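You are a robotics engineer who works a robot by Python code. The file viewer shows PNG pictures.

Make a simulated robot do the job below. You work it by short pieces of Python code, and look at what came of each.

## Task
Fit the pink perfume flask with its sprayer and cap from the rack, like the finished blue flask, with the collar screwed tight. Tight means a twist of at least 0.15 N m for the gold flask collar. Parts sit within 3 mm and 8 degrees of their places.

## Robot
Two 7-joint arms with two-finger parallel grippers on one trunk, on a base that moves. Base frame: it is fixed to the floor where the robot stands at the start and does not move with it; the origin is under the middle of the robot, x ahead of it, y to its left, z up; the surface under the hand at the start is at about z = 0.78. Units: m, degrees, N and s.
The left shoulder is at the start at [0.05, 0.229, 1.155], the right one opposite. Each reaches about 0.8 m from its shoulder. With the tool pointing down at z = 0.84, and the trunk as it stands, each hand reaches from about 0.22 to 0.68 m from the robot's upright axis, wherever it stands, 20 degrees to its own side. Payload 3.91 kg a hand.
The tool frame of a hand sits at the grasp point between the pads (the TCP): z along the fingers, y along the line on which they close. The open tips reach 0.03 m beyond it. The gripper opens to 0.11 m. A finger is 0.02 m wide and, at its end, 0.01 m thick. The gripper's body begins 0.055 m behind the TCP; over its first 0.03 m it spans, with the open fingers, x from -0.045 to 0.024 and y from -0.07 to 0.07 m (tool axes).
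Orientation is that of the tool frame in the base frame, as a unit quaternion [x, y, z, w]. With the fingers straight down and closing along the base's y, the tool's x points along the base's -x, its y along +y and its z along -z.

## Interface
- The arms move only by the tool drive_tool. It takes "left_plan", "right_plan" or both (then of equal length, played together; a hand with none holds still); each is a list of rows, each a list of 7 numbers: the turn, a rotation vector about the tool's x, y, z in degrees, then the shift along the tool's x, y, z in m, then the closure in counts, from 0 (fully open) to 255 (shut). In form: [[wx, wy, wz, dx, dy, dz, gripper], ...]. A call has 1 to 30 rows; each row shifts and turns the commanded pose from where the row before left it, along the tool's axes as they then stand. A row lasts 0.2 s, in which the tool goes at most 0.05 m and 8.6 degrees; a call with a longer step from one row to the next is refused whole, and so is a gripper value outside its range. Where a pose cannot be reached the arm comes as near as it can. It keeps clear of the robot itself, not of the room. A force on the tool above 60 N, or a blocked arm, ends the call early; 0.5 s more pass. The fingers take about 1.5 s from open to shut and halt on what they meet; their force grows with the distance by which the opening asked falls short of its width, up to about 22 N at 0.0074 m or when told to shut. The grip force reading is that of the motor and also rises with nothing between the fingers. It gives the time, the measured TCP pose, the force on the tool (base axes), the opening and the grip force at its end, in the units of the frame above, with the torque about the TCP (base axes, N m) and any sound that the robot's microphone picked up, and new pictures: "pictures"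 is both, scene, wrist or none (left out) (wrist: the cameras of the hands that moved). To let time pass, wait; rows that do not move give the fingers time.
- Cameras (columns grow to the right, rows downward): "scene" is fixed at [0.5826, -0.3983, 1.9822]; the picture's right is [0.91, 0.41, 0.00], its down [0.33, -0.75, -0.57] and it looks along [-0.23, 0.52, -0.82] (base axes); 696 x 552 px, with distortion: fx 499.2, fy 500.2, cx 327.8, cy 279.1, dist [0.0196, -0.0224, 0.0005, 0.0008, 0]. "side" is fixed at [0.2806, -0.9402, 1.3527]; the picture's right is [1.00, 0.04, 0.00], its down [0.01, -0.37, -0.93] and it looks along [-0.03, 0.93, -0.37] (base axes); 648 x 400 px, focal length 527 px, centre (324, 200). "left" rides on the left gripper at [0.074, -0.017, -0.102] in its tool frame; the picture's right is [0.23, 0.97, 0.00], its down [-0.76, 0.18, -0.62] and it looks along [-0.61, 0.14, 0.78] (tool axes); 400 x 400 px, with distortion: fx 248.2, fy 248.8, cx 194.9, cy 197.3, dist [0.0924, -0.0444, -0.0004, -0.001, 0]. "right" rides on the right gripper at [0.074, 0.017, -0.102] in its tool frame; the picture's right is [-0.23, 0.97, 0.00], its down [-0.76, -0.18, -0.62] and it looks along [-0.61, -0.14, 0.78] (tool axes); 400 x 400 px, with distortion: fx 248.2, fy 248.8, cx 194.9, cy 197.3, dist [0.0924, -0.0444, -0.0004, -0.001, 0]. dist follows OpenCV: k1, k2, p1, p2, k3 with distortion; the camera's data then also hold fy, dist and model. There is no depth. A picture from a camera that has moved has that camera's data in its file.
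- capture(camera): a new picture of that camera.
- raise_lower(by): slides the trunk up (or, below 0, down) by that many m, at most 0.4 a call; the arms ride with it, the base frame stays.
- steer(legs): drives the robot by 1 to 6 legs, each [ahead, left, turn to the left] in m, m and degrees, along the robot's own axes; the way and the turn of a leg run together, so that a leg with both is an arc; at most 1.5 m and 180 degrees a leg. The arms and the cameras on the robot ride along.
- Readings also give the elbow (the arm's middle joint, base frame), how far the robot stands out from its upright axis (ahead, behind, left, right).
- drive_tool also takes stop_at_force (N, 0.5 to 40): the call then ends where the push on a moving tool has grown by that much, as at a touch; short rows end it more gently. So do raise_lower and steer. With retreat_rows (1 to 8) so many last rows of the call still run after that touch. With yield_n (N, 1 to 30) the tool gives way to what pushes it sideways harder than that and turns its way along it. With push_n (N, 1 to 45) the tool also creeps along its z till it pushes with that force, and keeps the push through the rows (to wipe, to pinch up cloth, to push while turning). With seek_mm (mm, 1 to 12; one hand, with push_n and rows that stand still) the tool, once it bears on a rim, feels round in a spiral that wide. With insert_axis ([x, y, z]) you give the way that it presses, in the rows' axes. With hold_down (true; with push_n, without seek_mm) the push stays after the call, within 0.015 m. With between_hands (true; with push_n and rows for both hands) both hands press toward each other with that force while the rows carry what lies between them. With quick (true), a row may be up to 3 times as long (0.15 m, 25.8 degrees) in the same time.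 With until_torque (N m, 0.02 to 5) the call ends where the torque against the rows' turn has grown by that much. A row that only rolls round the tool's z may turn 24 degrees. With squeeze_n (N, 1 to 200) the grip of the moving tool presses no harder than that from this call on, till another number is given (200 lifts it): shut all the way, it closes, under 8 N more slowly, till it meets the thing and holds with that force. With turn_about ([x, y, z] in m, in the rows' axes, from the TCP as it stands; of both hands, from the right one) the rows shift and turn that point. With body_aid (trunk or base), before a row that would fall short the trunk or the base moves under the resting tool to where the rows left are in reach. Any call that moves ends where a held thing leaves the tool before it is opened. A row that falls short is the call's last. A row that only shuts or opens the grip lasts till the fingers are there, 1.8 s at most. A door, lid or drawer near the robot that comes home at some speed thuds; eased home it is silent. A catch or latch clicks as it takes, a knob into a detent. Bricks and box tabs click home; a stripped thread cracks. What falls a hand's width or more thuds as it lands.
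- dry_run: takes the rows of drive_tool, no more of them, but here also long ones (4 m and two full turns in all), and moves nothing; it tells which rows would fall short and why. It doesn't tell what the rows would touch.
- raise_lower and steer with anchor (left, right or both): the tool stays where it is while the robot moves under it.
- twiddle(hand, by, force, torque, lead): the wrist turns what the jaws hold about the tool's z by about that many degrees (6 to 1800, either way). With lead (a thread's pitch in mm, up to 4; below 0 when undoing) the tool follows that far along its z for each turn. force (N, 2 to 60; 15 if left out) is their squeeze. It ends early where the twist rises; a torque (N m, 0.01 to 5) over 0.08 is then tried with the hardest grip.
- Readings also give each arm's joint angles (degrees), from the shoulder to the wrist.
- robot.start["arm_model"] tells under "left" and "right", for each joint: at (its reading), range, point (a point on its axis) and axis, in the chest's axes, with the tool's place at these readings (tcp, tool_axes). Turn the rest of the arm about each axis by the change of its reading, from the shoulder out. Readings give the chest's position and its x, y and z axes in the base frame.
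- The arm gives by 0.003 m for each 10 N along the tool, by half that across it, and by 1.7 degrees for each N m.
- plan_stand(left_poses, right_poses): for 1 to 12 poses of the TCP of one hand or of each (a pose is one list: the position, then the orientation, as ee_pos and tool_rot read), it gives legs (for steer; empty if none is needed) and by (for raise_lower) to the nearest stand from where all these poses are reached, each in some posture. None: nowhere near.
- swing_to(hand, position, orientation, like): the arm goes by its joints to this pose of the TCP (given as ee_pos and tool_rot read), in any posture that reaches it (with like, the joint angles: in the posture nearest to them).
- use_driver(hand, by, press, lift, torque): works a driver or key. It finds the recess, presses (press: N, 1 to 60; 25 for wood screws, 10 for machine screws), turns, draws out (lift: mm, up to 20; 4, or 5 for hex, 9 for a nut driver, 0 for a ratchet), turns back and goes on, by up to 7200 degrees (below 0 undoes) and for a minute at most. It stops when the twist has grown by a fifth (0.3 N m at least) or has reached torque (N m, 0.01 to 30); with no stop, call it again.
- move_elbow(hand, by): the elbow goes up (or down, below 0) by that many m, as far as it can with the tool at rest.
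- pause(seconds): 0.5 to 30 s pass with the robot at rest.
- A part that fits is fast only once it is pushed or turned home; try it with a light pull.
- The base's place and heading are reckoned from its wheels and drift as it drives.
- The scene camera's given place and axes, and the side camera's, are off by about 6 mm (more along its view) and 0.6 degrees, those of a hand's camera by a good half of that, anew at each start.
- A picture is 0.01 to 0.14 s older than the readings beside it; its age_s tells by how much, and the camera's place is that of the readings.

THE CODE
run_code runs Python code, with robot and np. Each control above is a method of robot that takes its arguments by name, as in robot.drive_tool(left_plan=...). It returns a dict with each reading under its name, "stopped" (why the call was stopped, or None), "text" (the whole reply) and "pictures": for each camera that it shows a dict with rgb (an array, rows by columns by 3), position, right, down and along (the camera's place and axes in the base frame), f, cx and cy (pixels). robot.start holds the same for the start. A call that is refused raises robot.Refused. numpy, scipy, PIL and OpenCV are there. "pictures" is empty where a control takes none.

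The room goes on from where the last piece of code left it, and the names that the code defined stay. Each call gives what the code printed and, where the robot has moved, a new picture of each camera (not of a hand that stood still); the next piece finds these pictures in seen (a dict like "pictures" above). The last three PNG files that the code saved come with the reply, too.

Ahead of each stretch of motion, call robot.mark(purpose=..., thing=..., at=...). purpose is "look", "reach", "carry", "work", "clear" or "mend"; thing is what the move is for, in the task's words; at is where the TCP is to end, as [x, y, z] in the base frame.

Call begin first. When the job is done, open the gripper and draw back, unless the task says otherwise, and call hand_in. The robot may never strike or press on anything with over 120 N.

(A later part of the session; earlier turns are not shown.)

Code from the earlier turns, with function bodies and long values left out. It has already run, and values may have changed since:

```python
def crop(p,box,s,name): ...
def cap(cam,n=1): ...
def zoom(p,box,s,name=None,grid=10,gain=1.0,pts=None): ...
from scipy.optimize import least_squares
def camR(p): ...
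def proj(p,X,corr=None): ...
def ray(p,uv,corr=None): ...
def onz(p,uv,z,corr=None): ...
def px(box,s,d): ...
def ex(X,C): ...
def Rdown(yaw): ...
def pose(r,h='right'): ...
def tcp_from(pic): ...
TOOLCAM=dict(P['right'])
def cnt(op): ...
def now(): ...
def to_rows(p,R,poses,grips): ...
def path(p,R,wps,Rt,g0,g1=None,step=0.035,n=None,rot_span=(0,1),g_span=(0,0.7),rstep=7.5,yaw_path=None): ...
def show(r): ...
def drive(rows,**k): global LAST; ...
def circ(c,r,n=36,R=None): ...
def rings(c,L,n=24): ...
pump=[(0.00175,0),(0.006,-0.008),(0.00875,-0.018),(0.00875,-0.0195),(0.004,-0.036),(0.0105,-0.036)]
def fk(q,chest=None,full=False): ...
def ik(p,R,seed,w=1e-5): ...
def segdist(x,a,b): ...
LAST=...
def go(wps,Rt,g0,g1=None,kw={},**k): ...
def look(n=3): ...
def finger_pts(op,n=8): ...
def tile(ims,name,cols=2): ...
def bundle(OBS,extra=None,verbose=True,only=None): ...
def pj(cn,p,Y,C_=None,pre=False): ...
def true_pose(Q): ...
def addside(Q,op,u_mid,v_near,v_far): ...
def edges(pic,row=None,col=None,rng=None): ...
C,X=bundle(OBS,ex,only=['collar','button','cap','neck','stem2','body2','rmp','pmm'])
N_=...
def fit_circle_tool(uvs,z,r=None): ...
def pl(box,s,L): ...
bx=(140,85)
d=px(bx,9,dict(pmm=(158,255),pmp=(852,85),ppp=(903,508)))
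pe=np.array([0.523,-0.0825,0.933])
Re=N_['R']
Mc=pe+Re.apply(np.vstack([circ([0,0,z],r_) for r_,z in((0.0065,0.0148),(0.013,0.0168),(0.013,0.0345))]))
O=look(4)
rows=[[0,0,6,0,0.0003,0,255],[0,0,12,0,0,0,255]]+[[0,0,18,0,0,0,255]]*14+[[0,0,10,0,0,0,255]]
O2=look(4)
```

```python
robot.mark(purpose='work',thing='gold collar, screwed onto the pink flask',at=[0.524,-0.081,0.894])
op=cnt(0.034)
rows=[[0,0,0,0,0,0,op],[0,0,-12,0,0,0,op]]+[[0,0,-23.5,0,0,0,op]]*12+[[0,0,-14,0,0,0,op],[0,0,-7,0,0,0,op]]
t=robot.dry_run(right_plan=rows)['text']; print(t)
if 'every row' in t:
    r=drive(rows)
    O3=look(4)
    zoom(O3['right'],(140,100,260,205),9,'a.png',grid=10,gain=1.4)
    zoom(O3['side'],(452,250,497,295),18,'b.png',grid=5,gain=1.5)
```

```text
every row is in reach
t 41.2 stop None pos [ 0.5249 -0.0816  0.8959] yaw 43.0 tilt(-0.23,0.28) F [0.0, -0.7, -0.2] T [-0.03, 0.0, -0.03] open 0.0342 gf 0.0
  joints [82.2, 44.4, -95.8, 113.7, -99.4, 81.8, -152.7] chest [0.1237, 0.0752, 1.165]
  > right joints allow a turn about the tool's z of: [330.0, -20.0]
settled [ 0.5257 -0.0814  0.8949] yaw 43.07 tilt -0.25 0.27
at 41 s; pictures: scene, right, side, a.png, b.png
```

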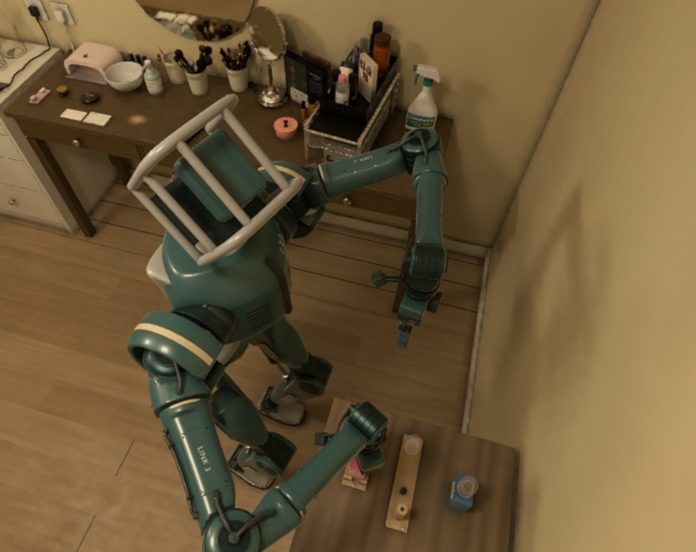

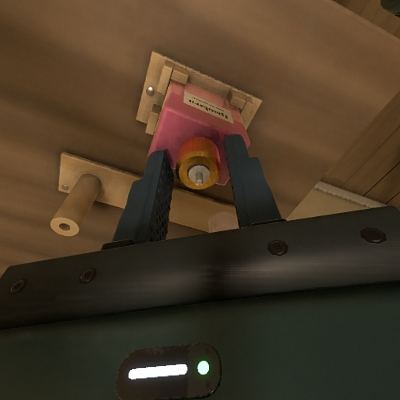

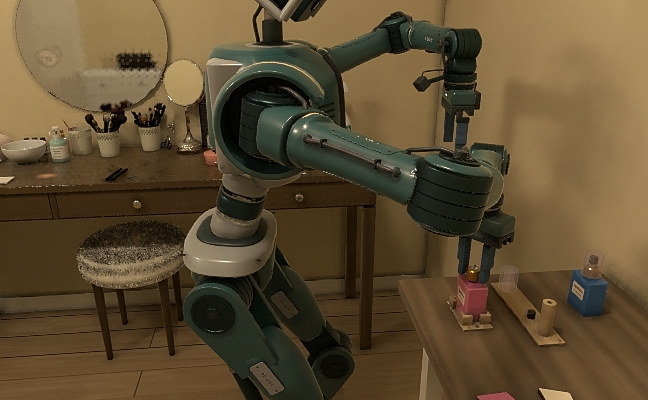

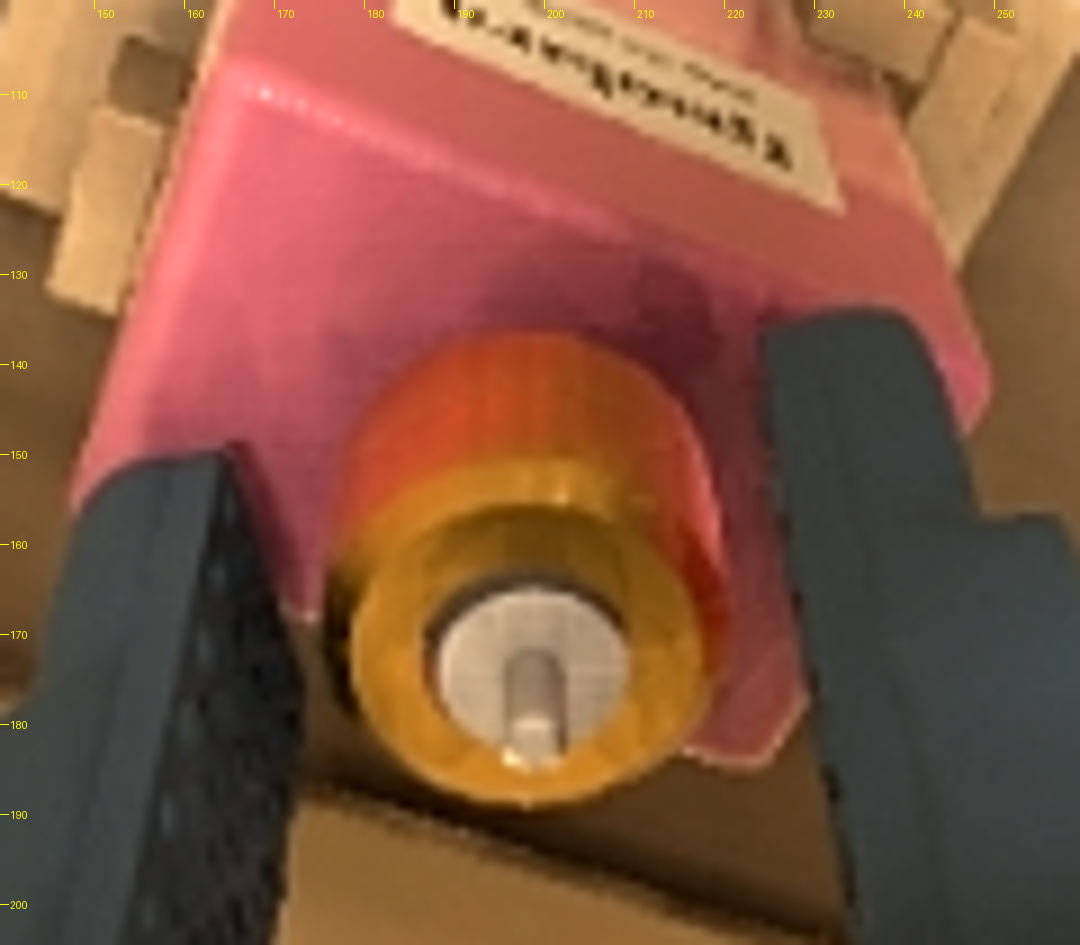

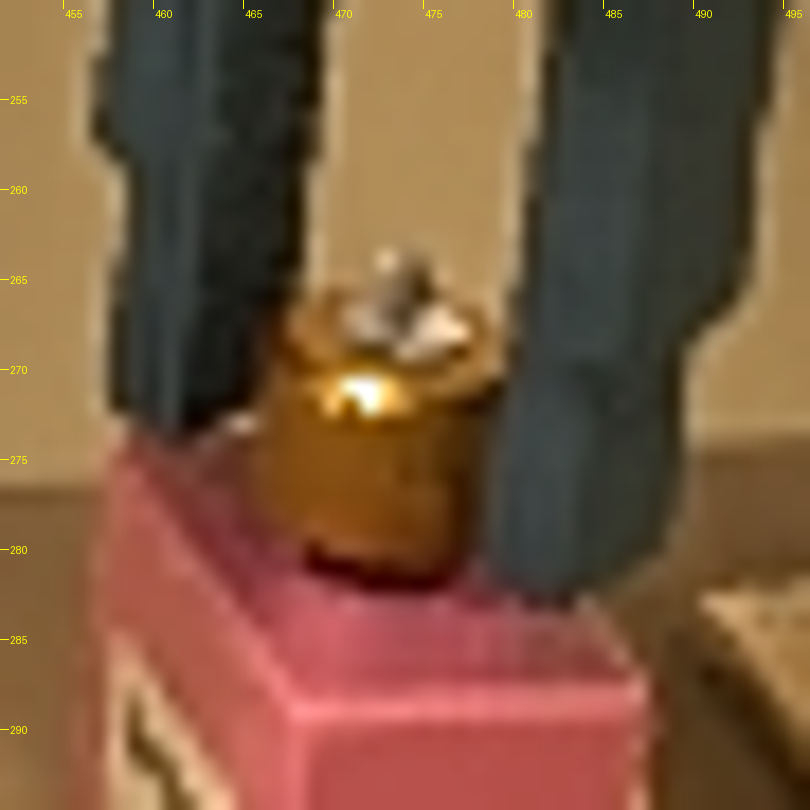

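```python
r=drive([[0,0,0,0,0.0005,0,cnt(0.031)],[0,0,0,0,0,0,255]],squeeze_n=15)
rows=[[0,0,6,0,0,0,255]]+[[0,0,13,0,0,0,255]]*24
t=robot.dry_run(right_plan=rows)['text']; print(t)
if 'every row' in t:
    r=drive(rows,push_n=3,until_torque=0.1)
    O4=look(4)
    zoom(O4['right'],(120,90,280,215),7,'a.png',grid=10,gain=1.4)
    zoom(O4['side'],(452,250,497,295),18,'b.png',grid=5,gain=1.5)
```

```text
t 42.0 stop None pos [ 0.5238 -0.0805  0.8961] yaw 43.1 tilt(-0.13,0.32) F [-0.1, -0.1, -0.1] T [-0.02, -0.01, -0.01] open 0.0247 gf 14.7
  joints [82.2, 44.3, -95.8, 113.7, -99.5, 81.8, -152.6] chest [0.1237, 0.0753, 1.165]
  > right joints allow a turn about the tool's z of: [330.0, -20.0]
every row is in reach
t 47.5 stop None pos [ 0.525  -0.0819  0.8916] yaw 84.9 tilt(0.25,0.23) F [-0.2, -1.6, 1.6] T [0.0, -0.07, 0.03] open 0.0246 gf 14.0
  joints [59.4, 42.1, -69.1, 113.8, -110.9, 97.8, 161.2] chest [0.1236, 0.0753, 1.165]
  > right joints allow a turn about the tool's z of: [10.0, -330.0]
settled [ 0.5231 -0.0802  0.8926] yaw 85.00 tilt 0.25 0.20
at 47 s; pictures: scene, right, side, a.png, b.png
```

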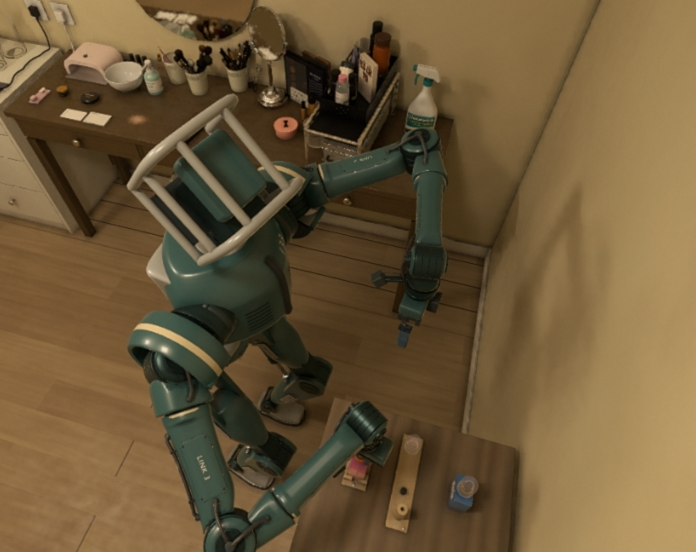

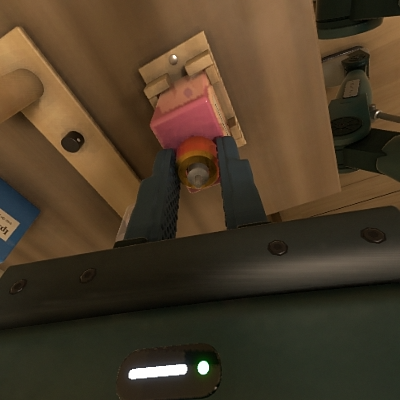

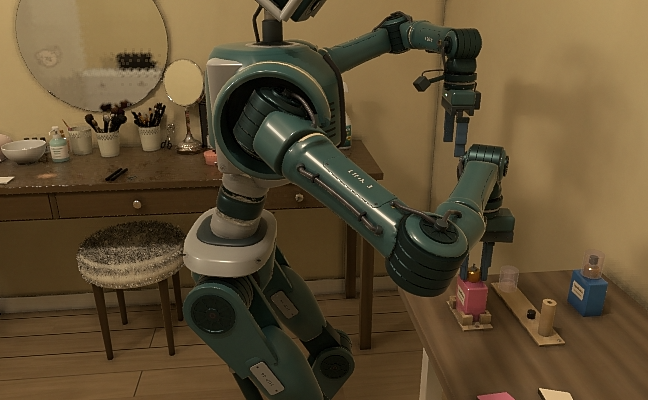

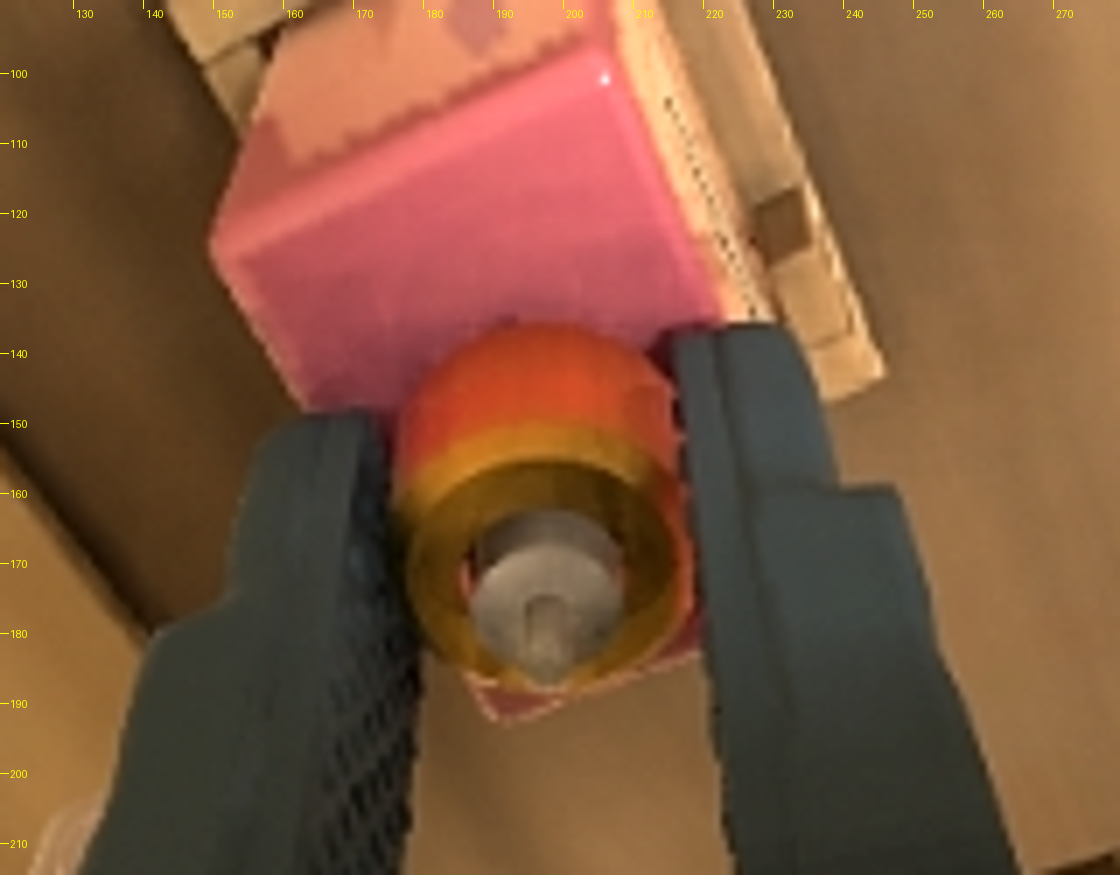

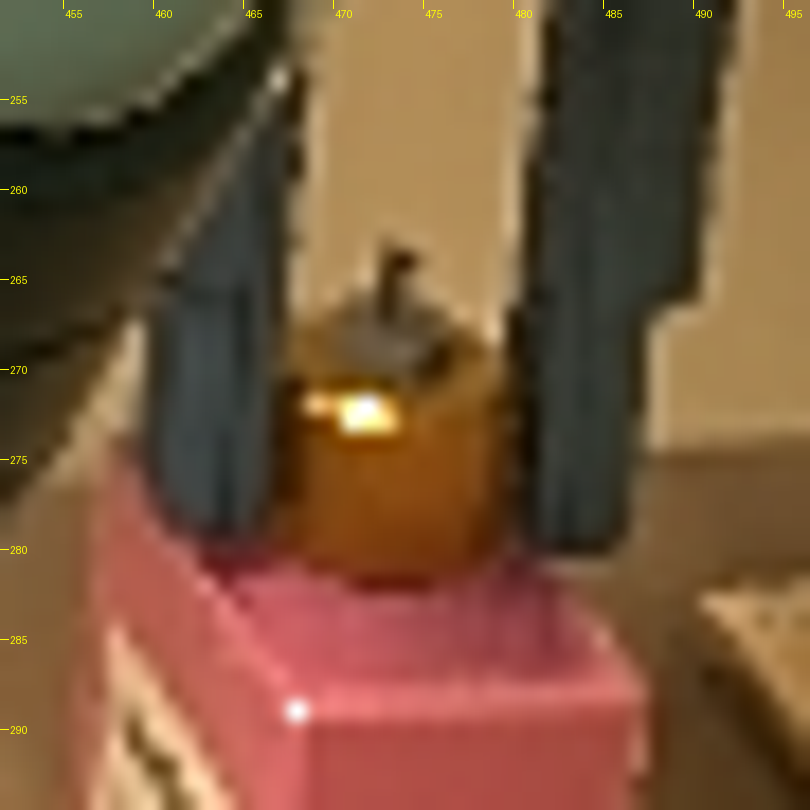

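```python
robot.mark(purpose='work',thing='gold collar, screwed onto the pink flask',at=[0.524,-0.081,0.892])
op=cnt(0.034)
rows=[[0,0,0,0,0,0,op],[0,0,-12,0,0,-0.001,op]]+[[0,0,-23.5,0,0,0,op]]*11+[[0,0,-14,0,0,0,op],[0,0,-6,0,0,0,op]]
t=robot.dry_run(right_plan=rows)['text']; print(t)
if 'every row' in t:
    r=drive(rows)
    O5=look(3)
    zoom(O5['right'],(140,100,260,205),9,'a.png',grid=10,gain=1.4)
    zoom(O5['side'],(452,250,497,295),18,'b.png',grid=5,gain=1.5)
```

```text
every row is in reach
t 51.1 stop None pos [ 0.5239 -0.0806  0.8931] yaw 15.9 tilt(0.07,0.36) F [-0.1, 0.0, 0.8] T [0.01, 0.02, 0.03] open 0.0336 gf 0.1
  joints [77.5, 44.5, -90.2, 113.9, -101.7, 85.1, -125.8] chest [0.1238, 0.0758, 1.1606]
  > right joints allow a turn about the tool's z of: [300.0, -40.0]
settled [ 0.5234 -0.08    0.8932] yaw 15.82 tilt -0.04 0.28
at 51 s; pictures: scene, right, side, a.png, b.png
```

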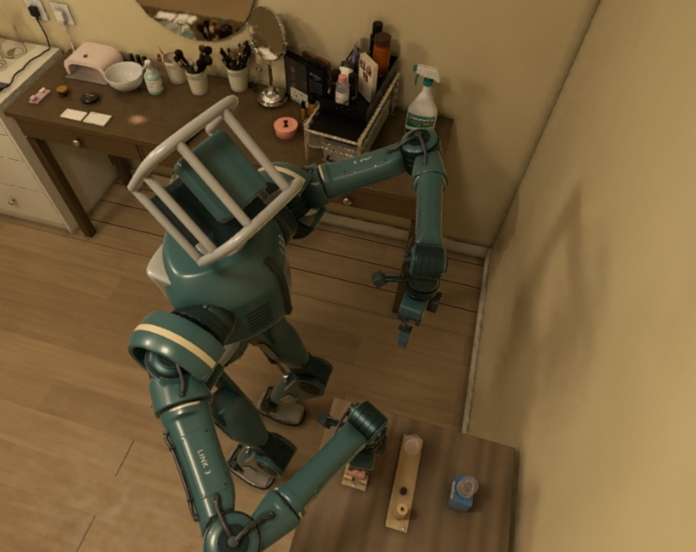

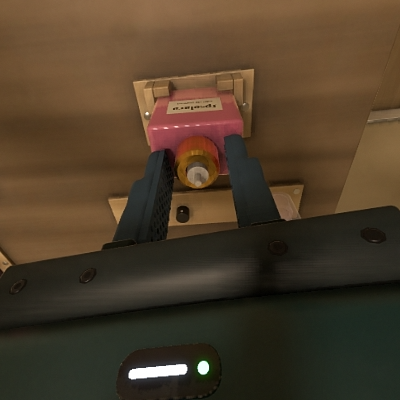

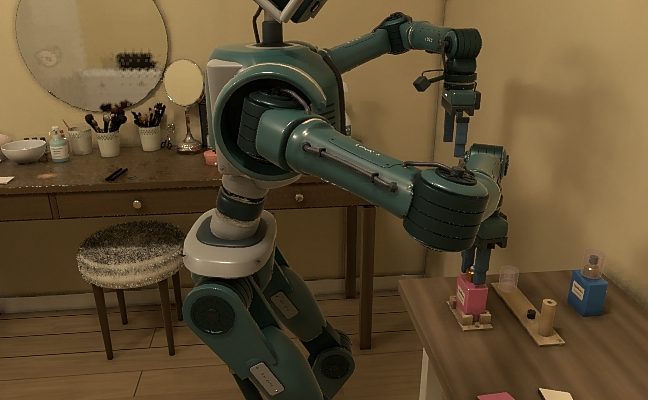

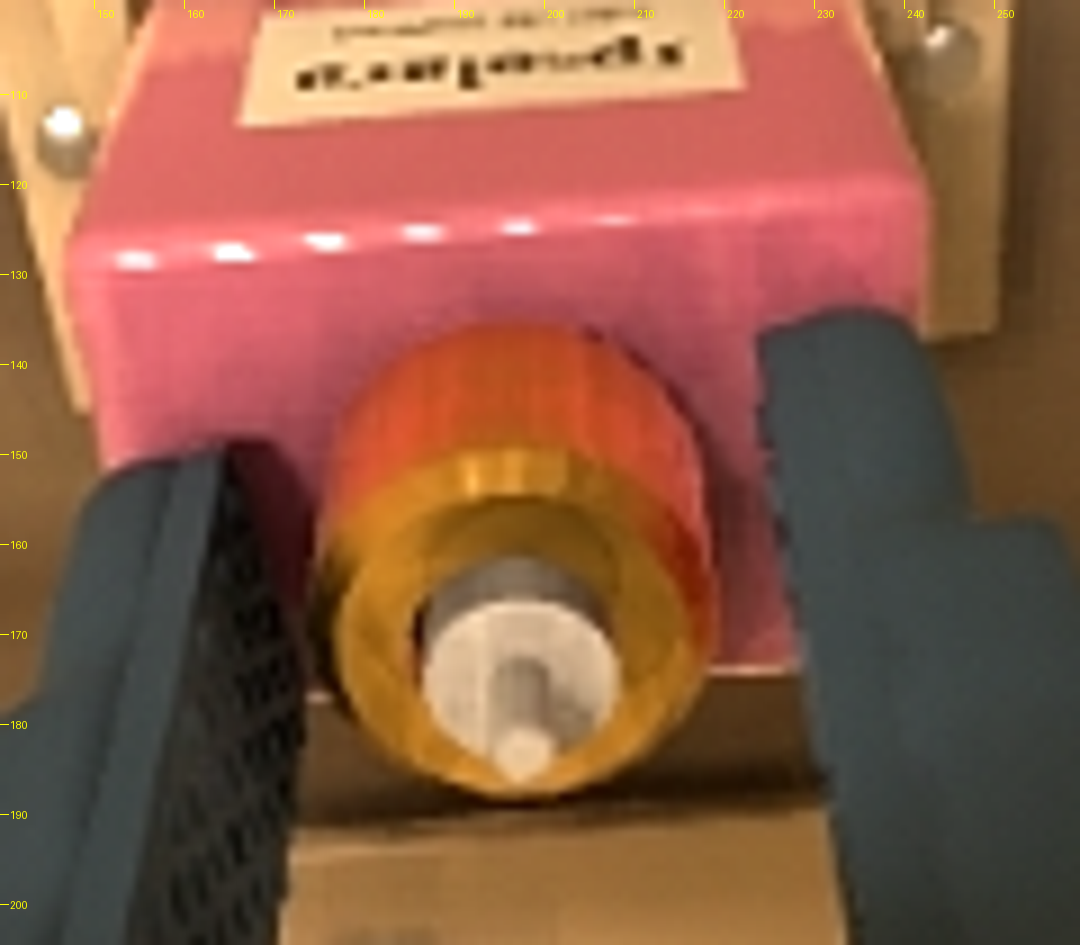

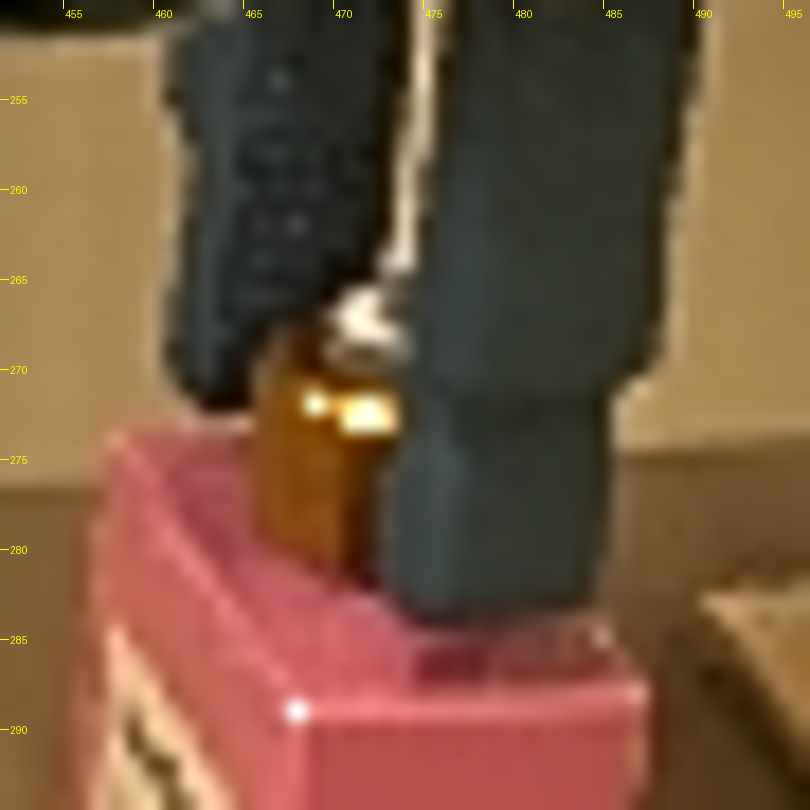

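```python
r=drive([[0,0,0,0,0,0,255]],squeeze_n=16)
rows=[[0,0,5,0,0,0,255]]+[[0,0,9,0,0,0,255]]*29
t=robot.dry_run(right_plan=rows)['text']; print(t)
if 'every row' in t:
    r=drive(rows,push_n=3,until_torque=0.1)
    O6=look(4)
    zoom(O6['right'],(120,90,280,215),7,'a.png',grid=10,gain=1.4)
    zoom(O6['side'],(440,250,500,335),12,'b.png',grid=5,gain=1.5)
```

```text
t 52.4 stop None pos [ 0.5241 -0.081   0.8931] yaw 15.9 tilt(0.07,0.36) F [0.1, -0.5, -0.3] T [0.05, -0.01, 0.0] open 0.0252 gf 13.4
  joints [77.4, 44.5, -90.1, 113.9, -101.7, 85.1, -125.9] chest [0.1237, 0.0757, 1.1606]
  > right joints allow a turn about the tool's z of: [300.0, -40.0]
every row is in reach
t 58.8 stop None pos [ 0.5247 -0.0804  0.8904] yaw 109.5 tilt(0.09,-0.07) F [0.7, -0.2, 3.0] T [0.02, 0.04, 0.02] open 0.0252 gf 13.0
  joints [57.5, 41.3, -66.7, 113.7, -111.9, 99.6, 136.1] chest [0.1236, 0.0757, 1.1606]
  > right joints allow a turn about the tool's z of: [40.0, -310.0]
settled [ 0.5247 -0.08    0.8901] yaw 109.46 tilt 0.22 0.06
at 59 s; pictures: scene, right, side, a.png, b.png
```

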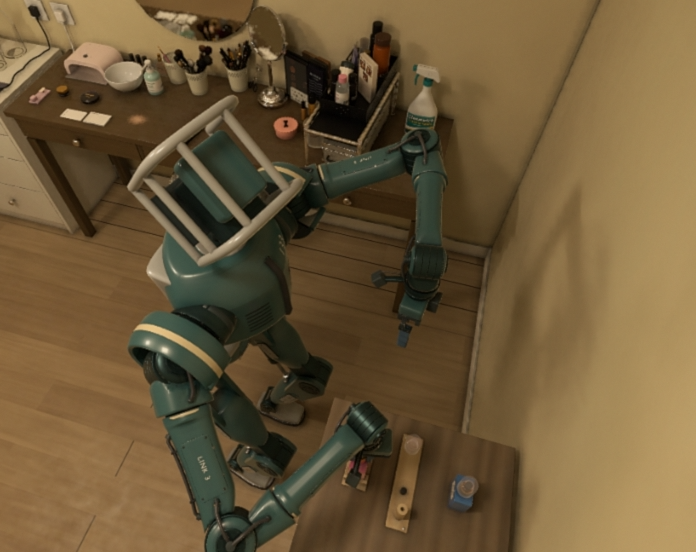

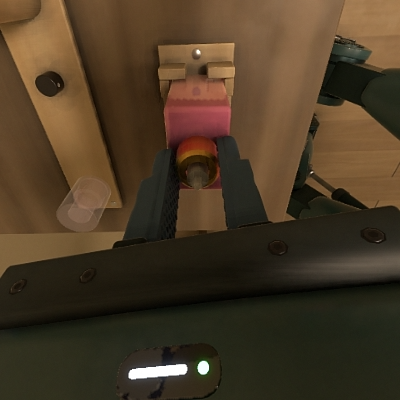

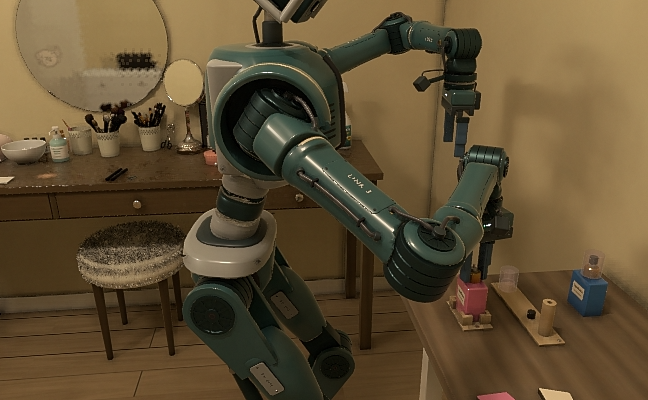

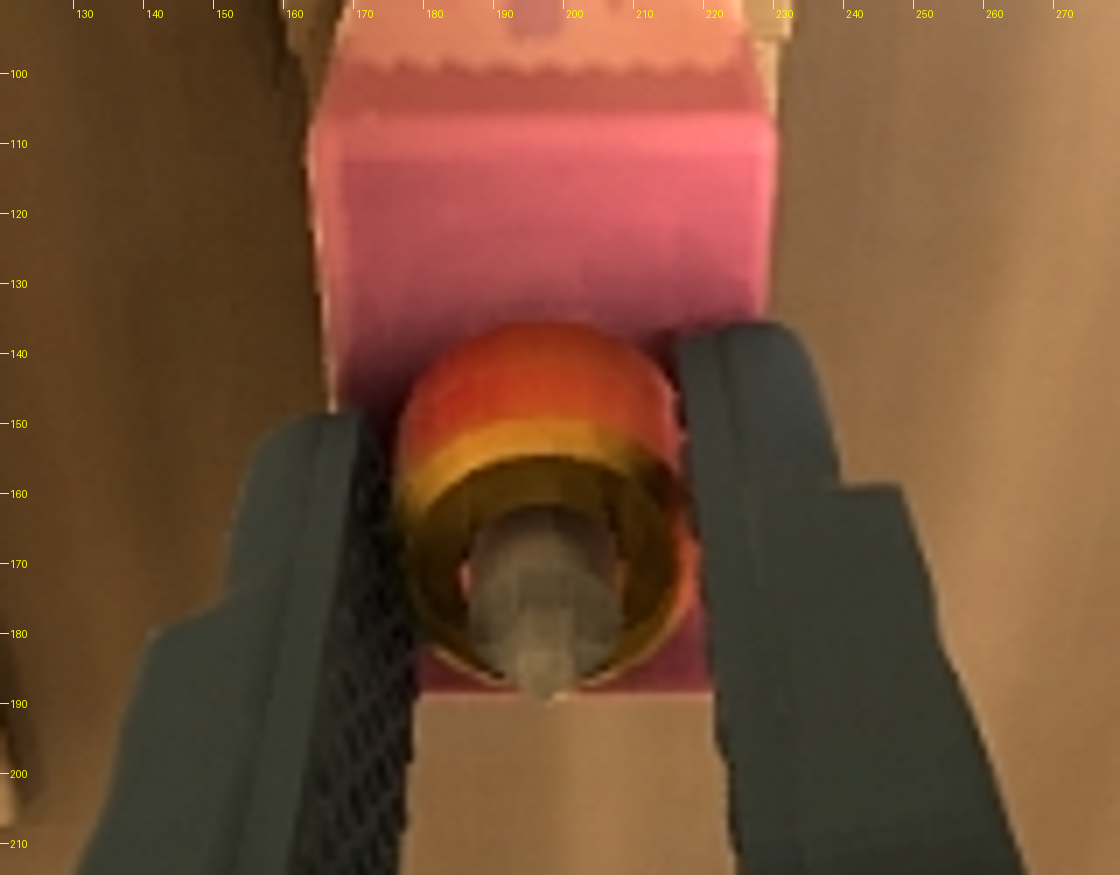

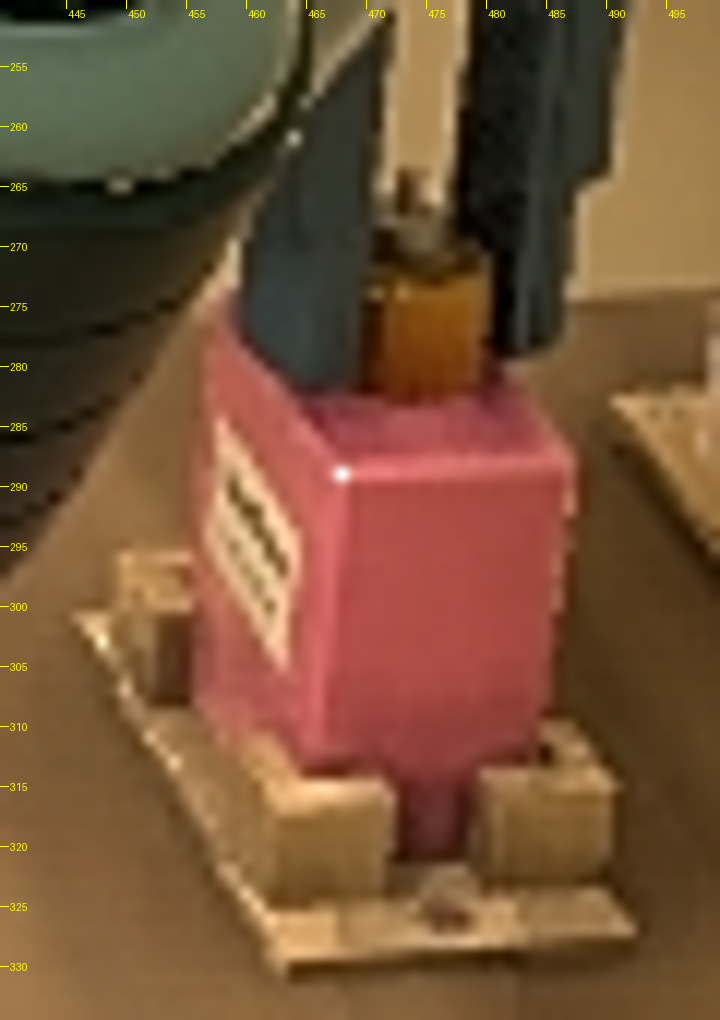

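```python
print(LAST['right_elbow'])
rows=[[0,0,4,0,0,0,255]]*10
t=robot.dry_run(right_plan=rows)['text']; print(t)
if 'every row' in t:
    r=drive(rows,push_n=3,until_torque=0.18)
    print(LAST['right_elbow'])
    O7=look(4)
    zoom(O7['right'],(120,90,280,215),7,'a.png',grid=10,gain=1.4)
    zoom(O7['side'],(440,250,500,335),12,'b.png',grid=5,gain=1.5)
```

```text
[0.383, -0.3473, 1.0355]
every row is in reach
t 61.6 stop None pos [ 0.5252 -0.0808  0.8891] yaw 69.6 tilt(0.00,0.00) F [1.9, -1.3, 2.1] T [-0.01, -0.03, 0.04] open 0.0252 gf 13.2
  joints [51.4, 38.9, -59.2, 113.5, -115.6, 104.5, 173.7] chest [0.1236, 0.0758, 1.1606]
  > right joints allow a turn about the tool's z of: [0.0, -350.0]
[0.3796, -0.3337, 1.0124]
settled [ 0.5244 -0.0807  0.8894] yaw 69.58 tilt -0.24 0.01
at 62 s; pictures: scene, right, side, a.png, b.png
```

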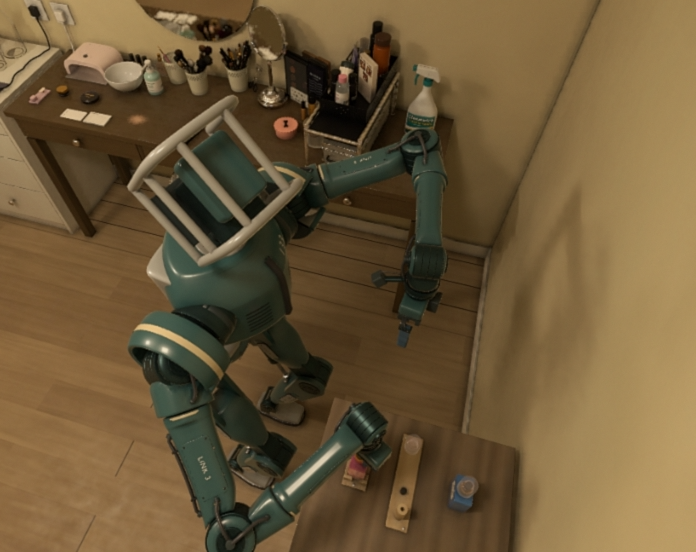

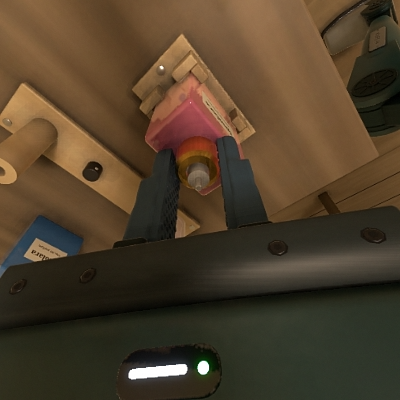

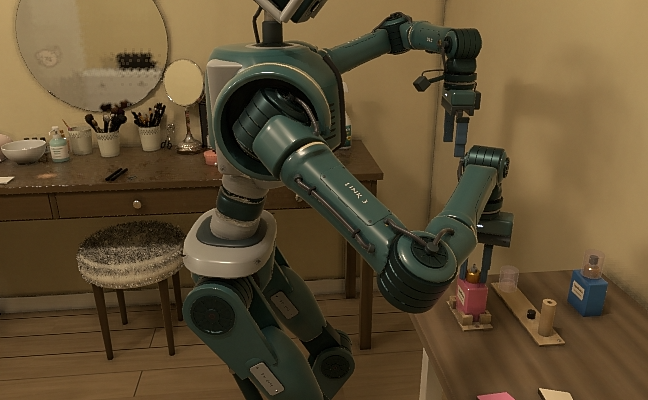

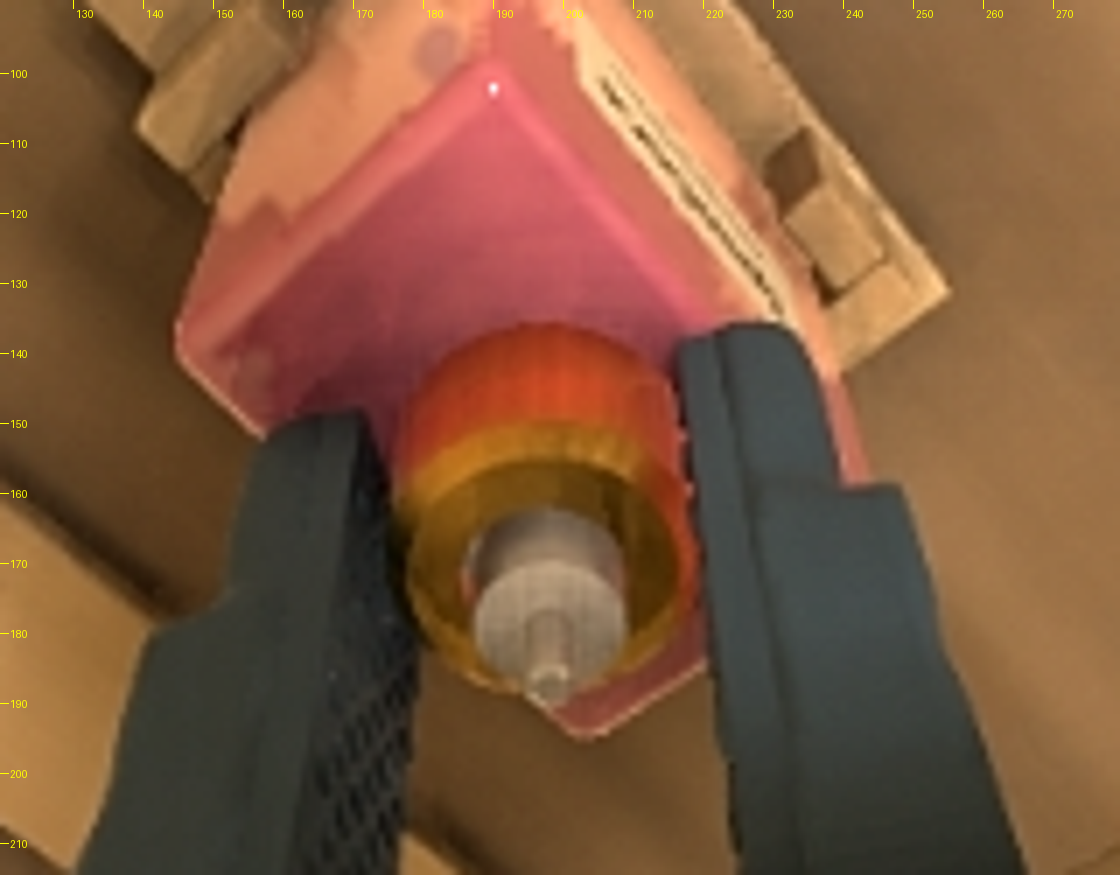

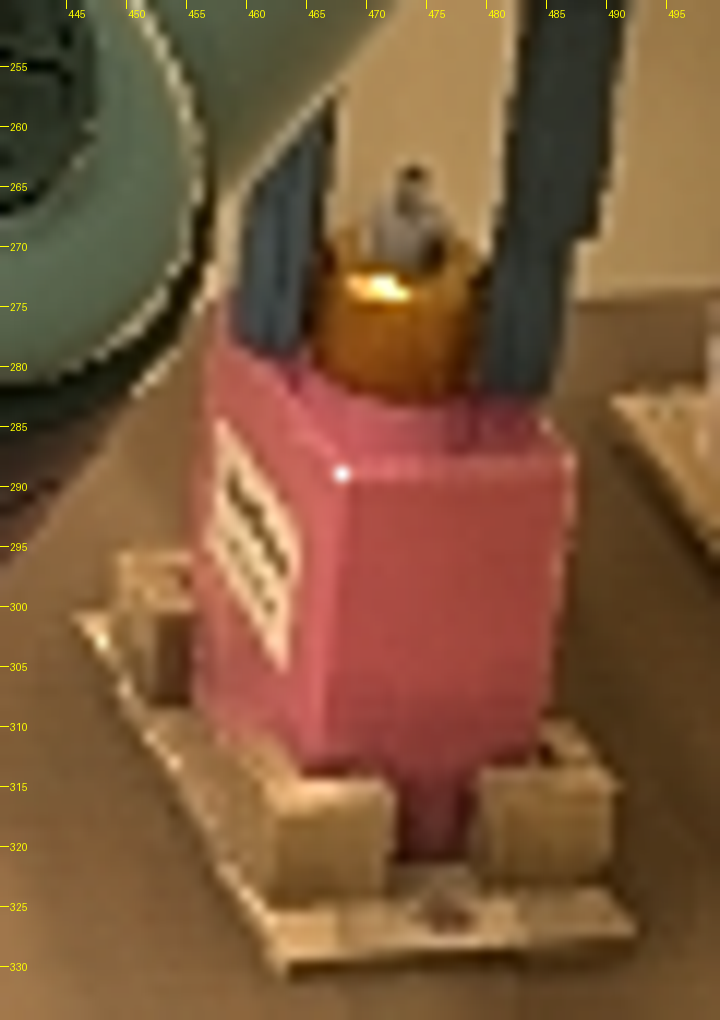

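```python
robot.mark(purpose='work',thing='gold collar, screwed tight',at=[0.524,-0.081,0.890])
op=cnt(0.034)
rows=[[0,0,0,0,0,0,op],[0,0,-12,0,0,-0.001,op]]+[[0,0,-23.5,0,0,0,op]]*12+[[0,0,-15,0,0,0,op],[0,0,-6,0,0,0,op]]
t=robot.dry_run(right_plan=rows)['text']; print(t)
if 'every row' in t:
    r=drive(rows)
    O8=look(3)
    zoom(O8['right'],(140,100,260,205),9,'a.png',grid=10,gain=1.4)
    zoom(O8['side'],(452,250,497,295),18,'b.png',grid=5,gain=1.5)
```

```text
every row is in reach
t 65.6 stop None pos [ 0.5241 -0.08    0.8899] yaw 25.0 tilt(-0.02,0.11) F [0.6, 0.2, -0.1] T [0.03, -0.01, -0.01] open 0.0342 gf 0.1
  joints [74.5, 44.4, -86.9, 113.9, -103.1, 87.1, -135.4] chest [0.1241, 0.0743, 1.1603]
  > right joints allow a turn about the tool's z of: [320.0, -30.0]
settled [ 0.5235 -0.0795  0.8901] yaw 25.07 tilt -0.09 0.24
at 66 s; pictures: scene, right, side, a.png, b.png
```

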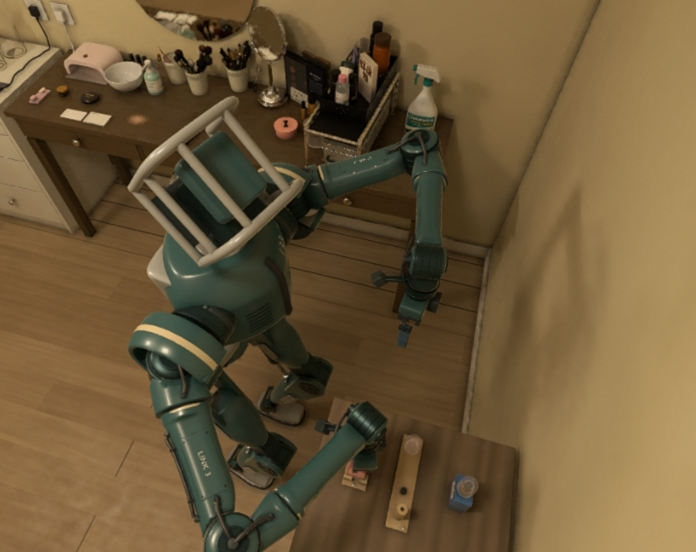

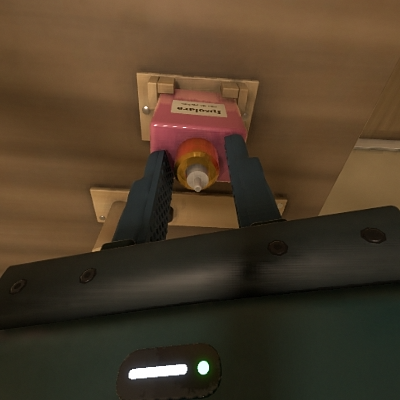

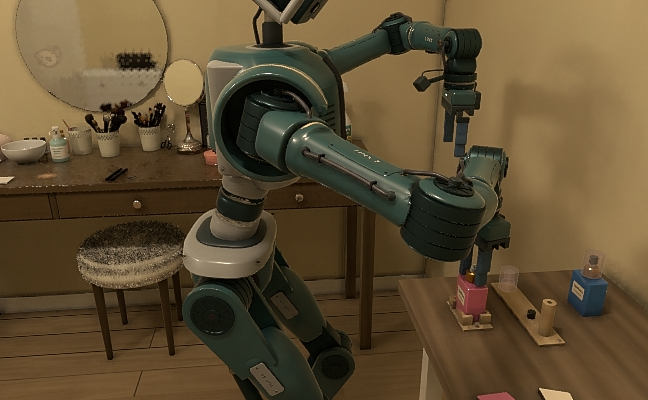

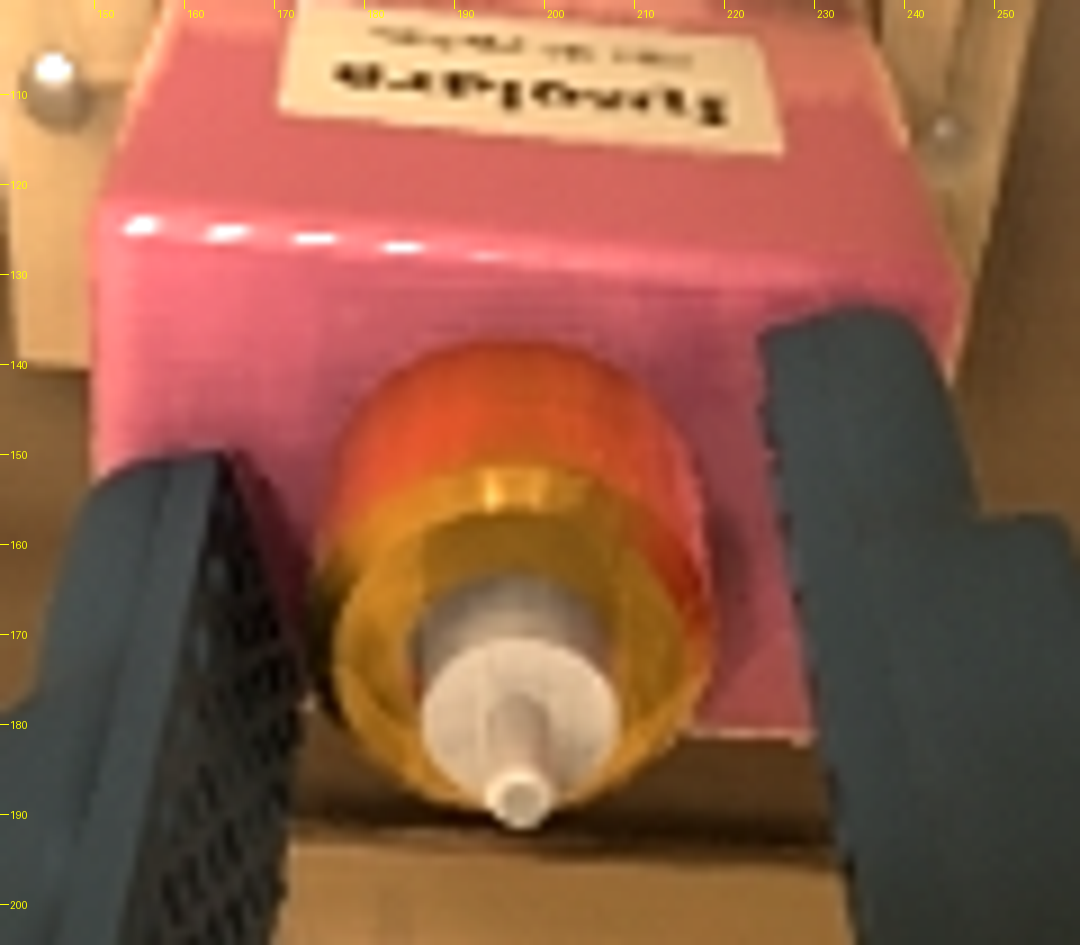

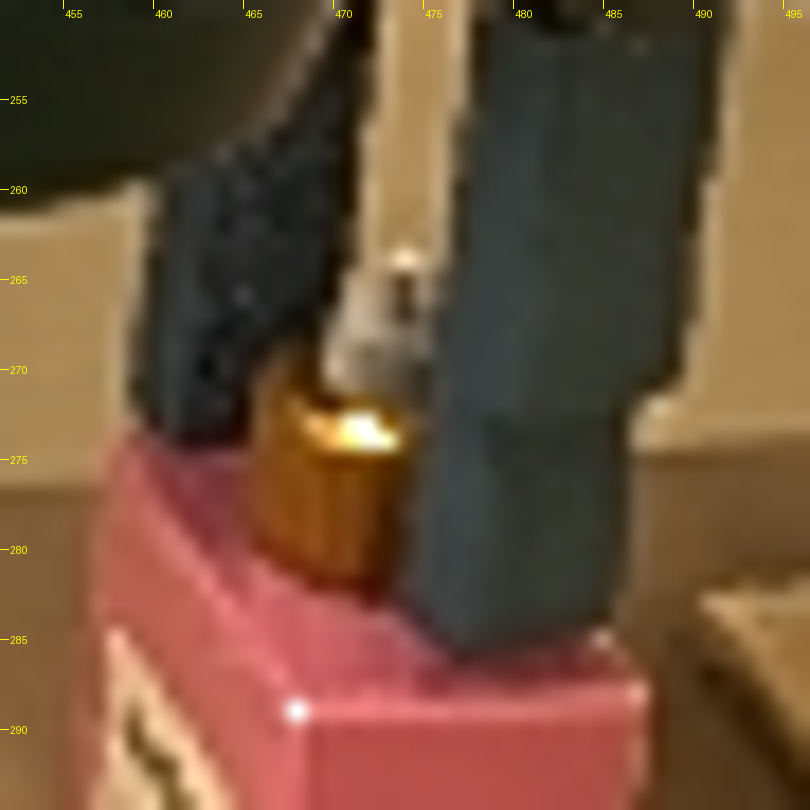

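```python
r=drive([[0,0,0,-0.0005,-0.0003,-0.0015,cnt(0.031)],[0,0,0,0,0,0,255]],squeeze_n=200)
rows=[[0,0,5,0,0,0,255]]*30
t=robot.dry_run(right_plan=rows)['text']; print(t)
if 'every row' in t:
    r=drive(rows,push_n=2,until_torque=0.17)
    O9=look(4)
    zoom(O9['right'],(120,90,280,215),7,'a.png',grid=10,gain=1.4)
    zoom(O9['side'],(440,250,500,335),12,'b.png',grid=5,gain=1.5)
```

```text
t 66.7 stop None pos [ 0.525  -0.0815  0.8913] yaw 24.6 tilt(-0.05,0.22) F [0.1, 0.7, 1.0] T [0.0, 0.0, -0.01] open 0.0243 gf 22.2
  joints [74.7, 44.4, -86.8, 113.7, -102.9, 87.3, -135.1] chest [0.1241, 0.0743, 1.1603]
  > right joints allow a turn about the tool's z of: [320.0, -30.0]
every row is in reach
t 67.8 stop stopped in row 3 (right hand): the torque grew by the amount asked; the commanded pose is now the measured one pos [ 0.5249 -0.0813  0.8912] yaw 16.3 tilt(-0.13,0.10) F [0.7, -0.5, 0.4] T [0.0, 0.03, -0.06] open 0.0247 gf 22.2
  joints [74.1, 44.3, -86.2, 113.7, -103.2, 87.8, -126.9] chest [0.1241, 0.0743, 1.1603]
  > right joints allow a turn about the tool's z of: [310.0, -40.0]
  > stopped in row 3 (right hand): the torque grew by the amount asked; the commanded pose is now the measured one
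settled [ 0.5255 -0.0799  0.8918] yaw 16.39 tilt -0.07 0.06
at 68 s; pictures: scene, right, side, a.png, b.png
```

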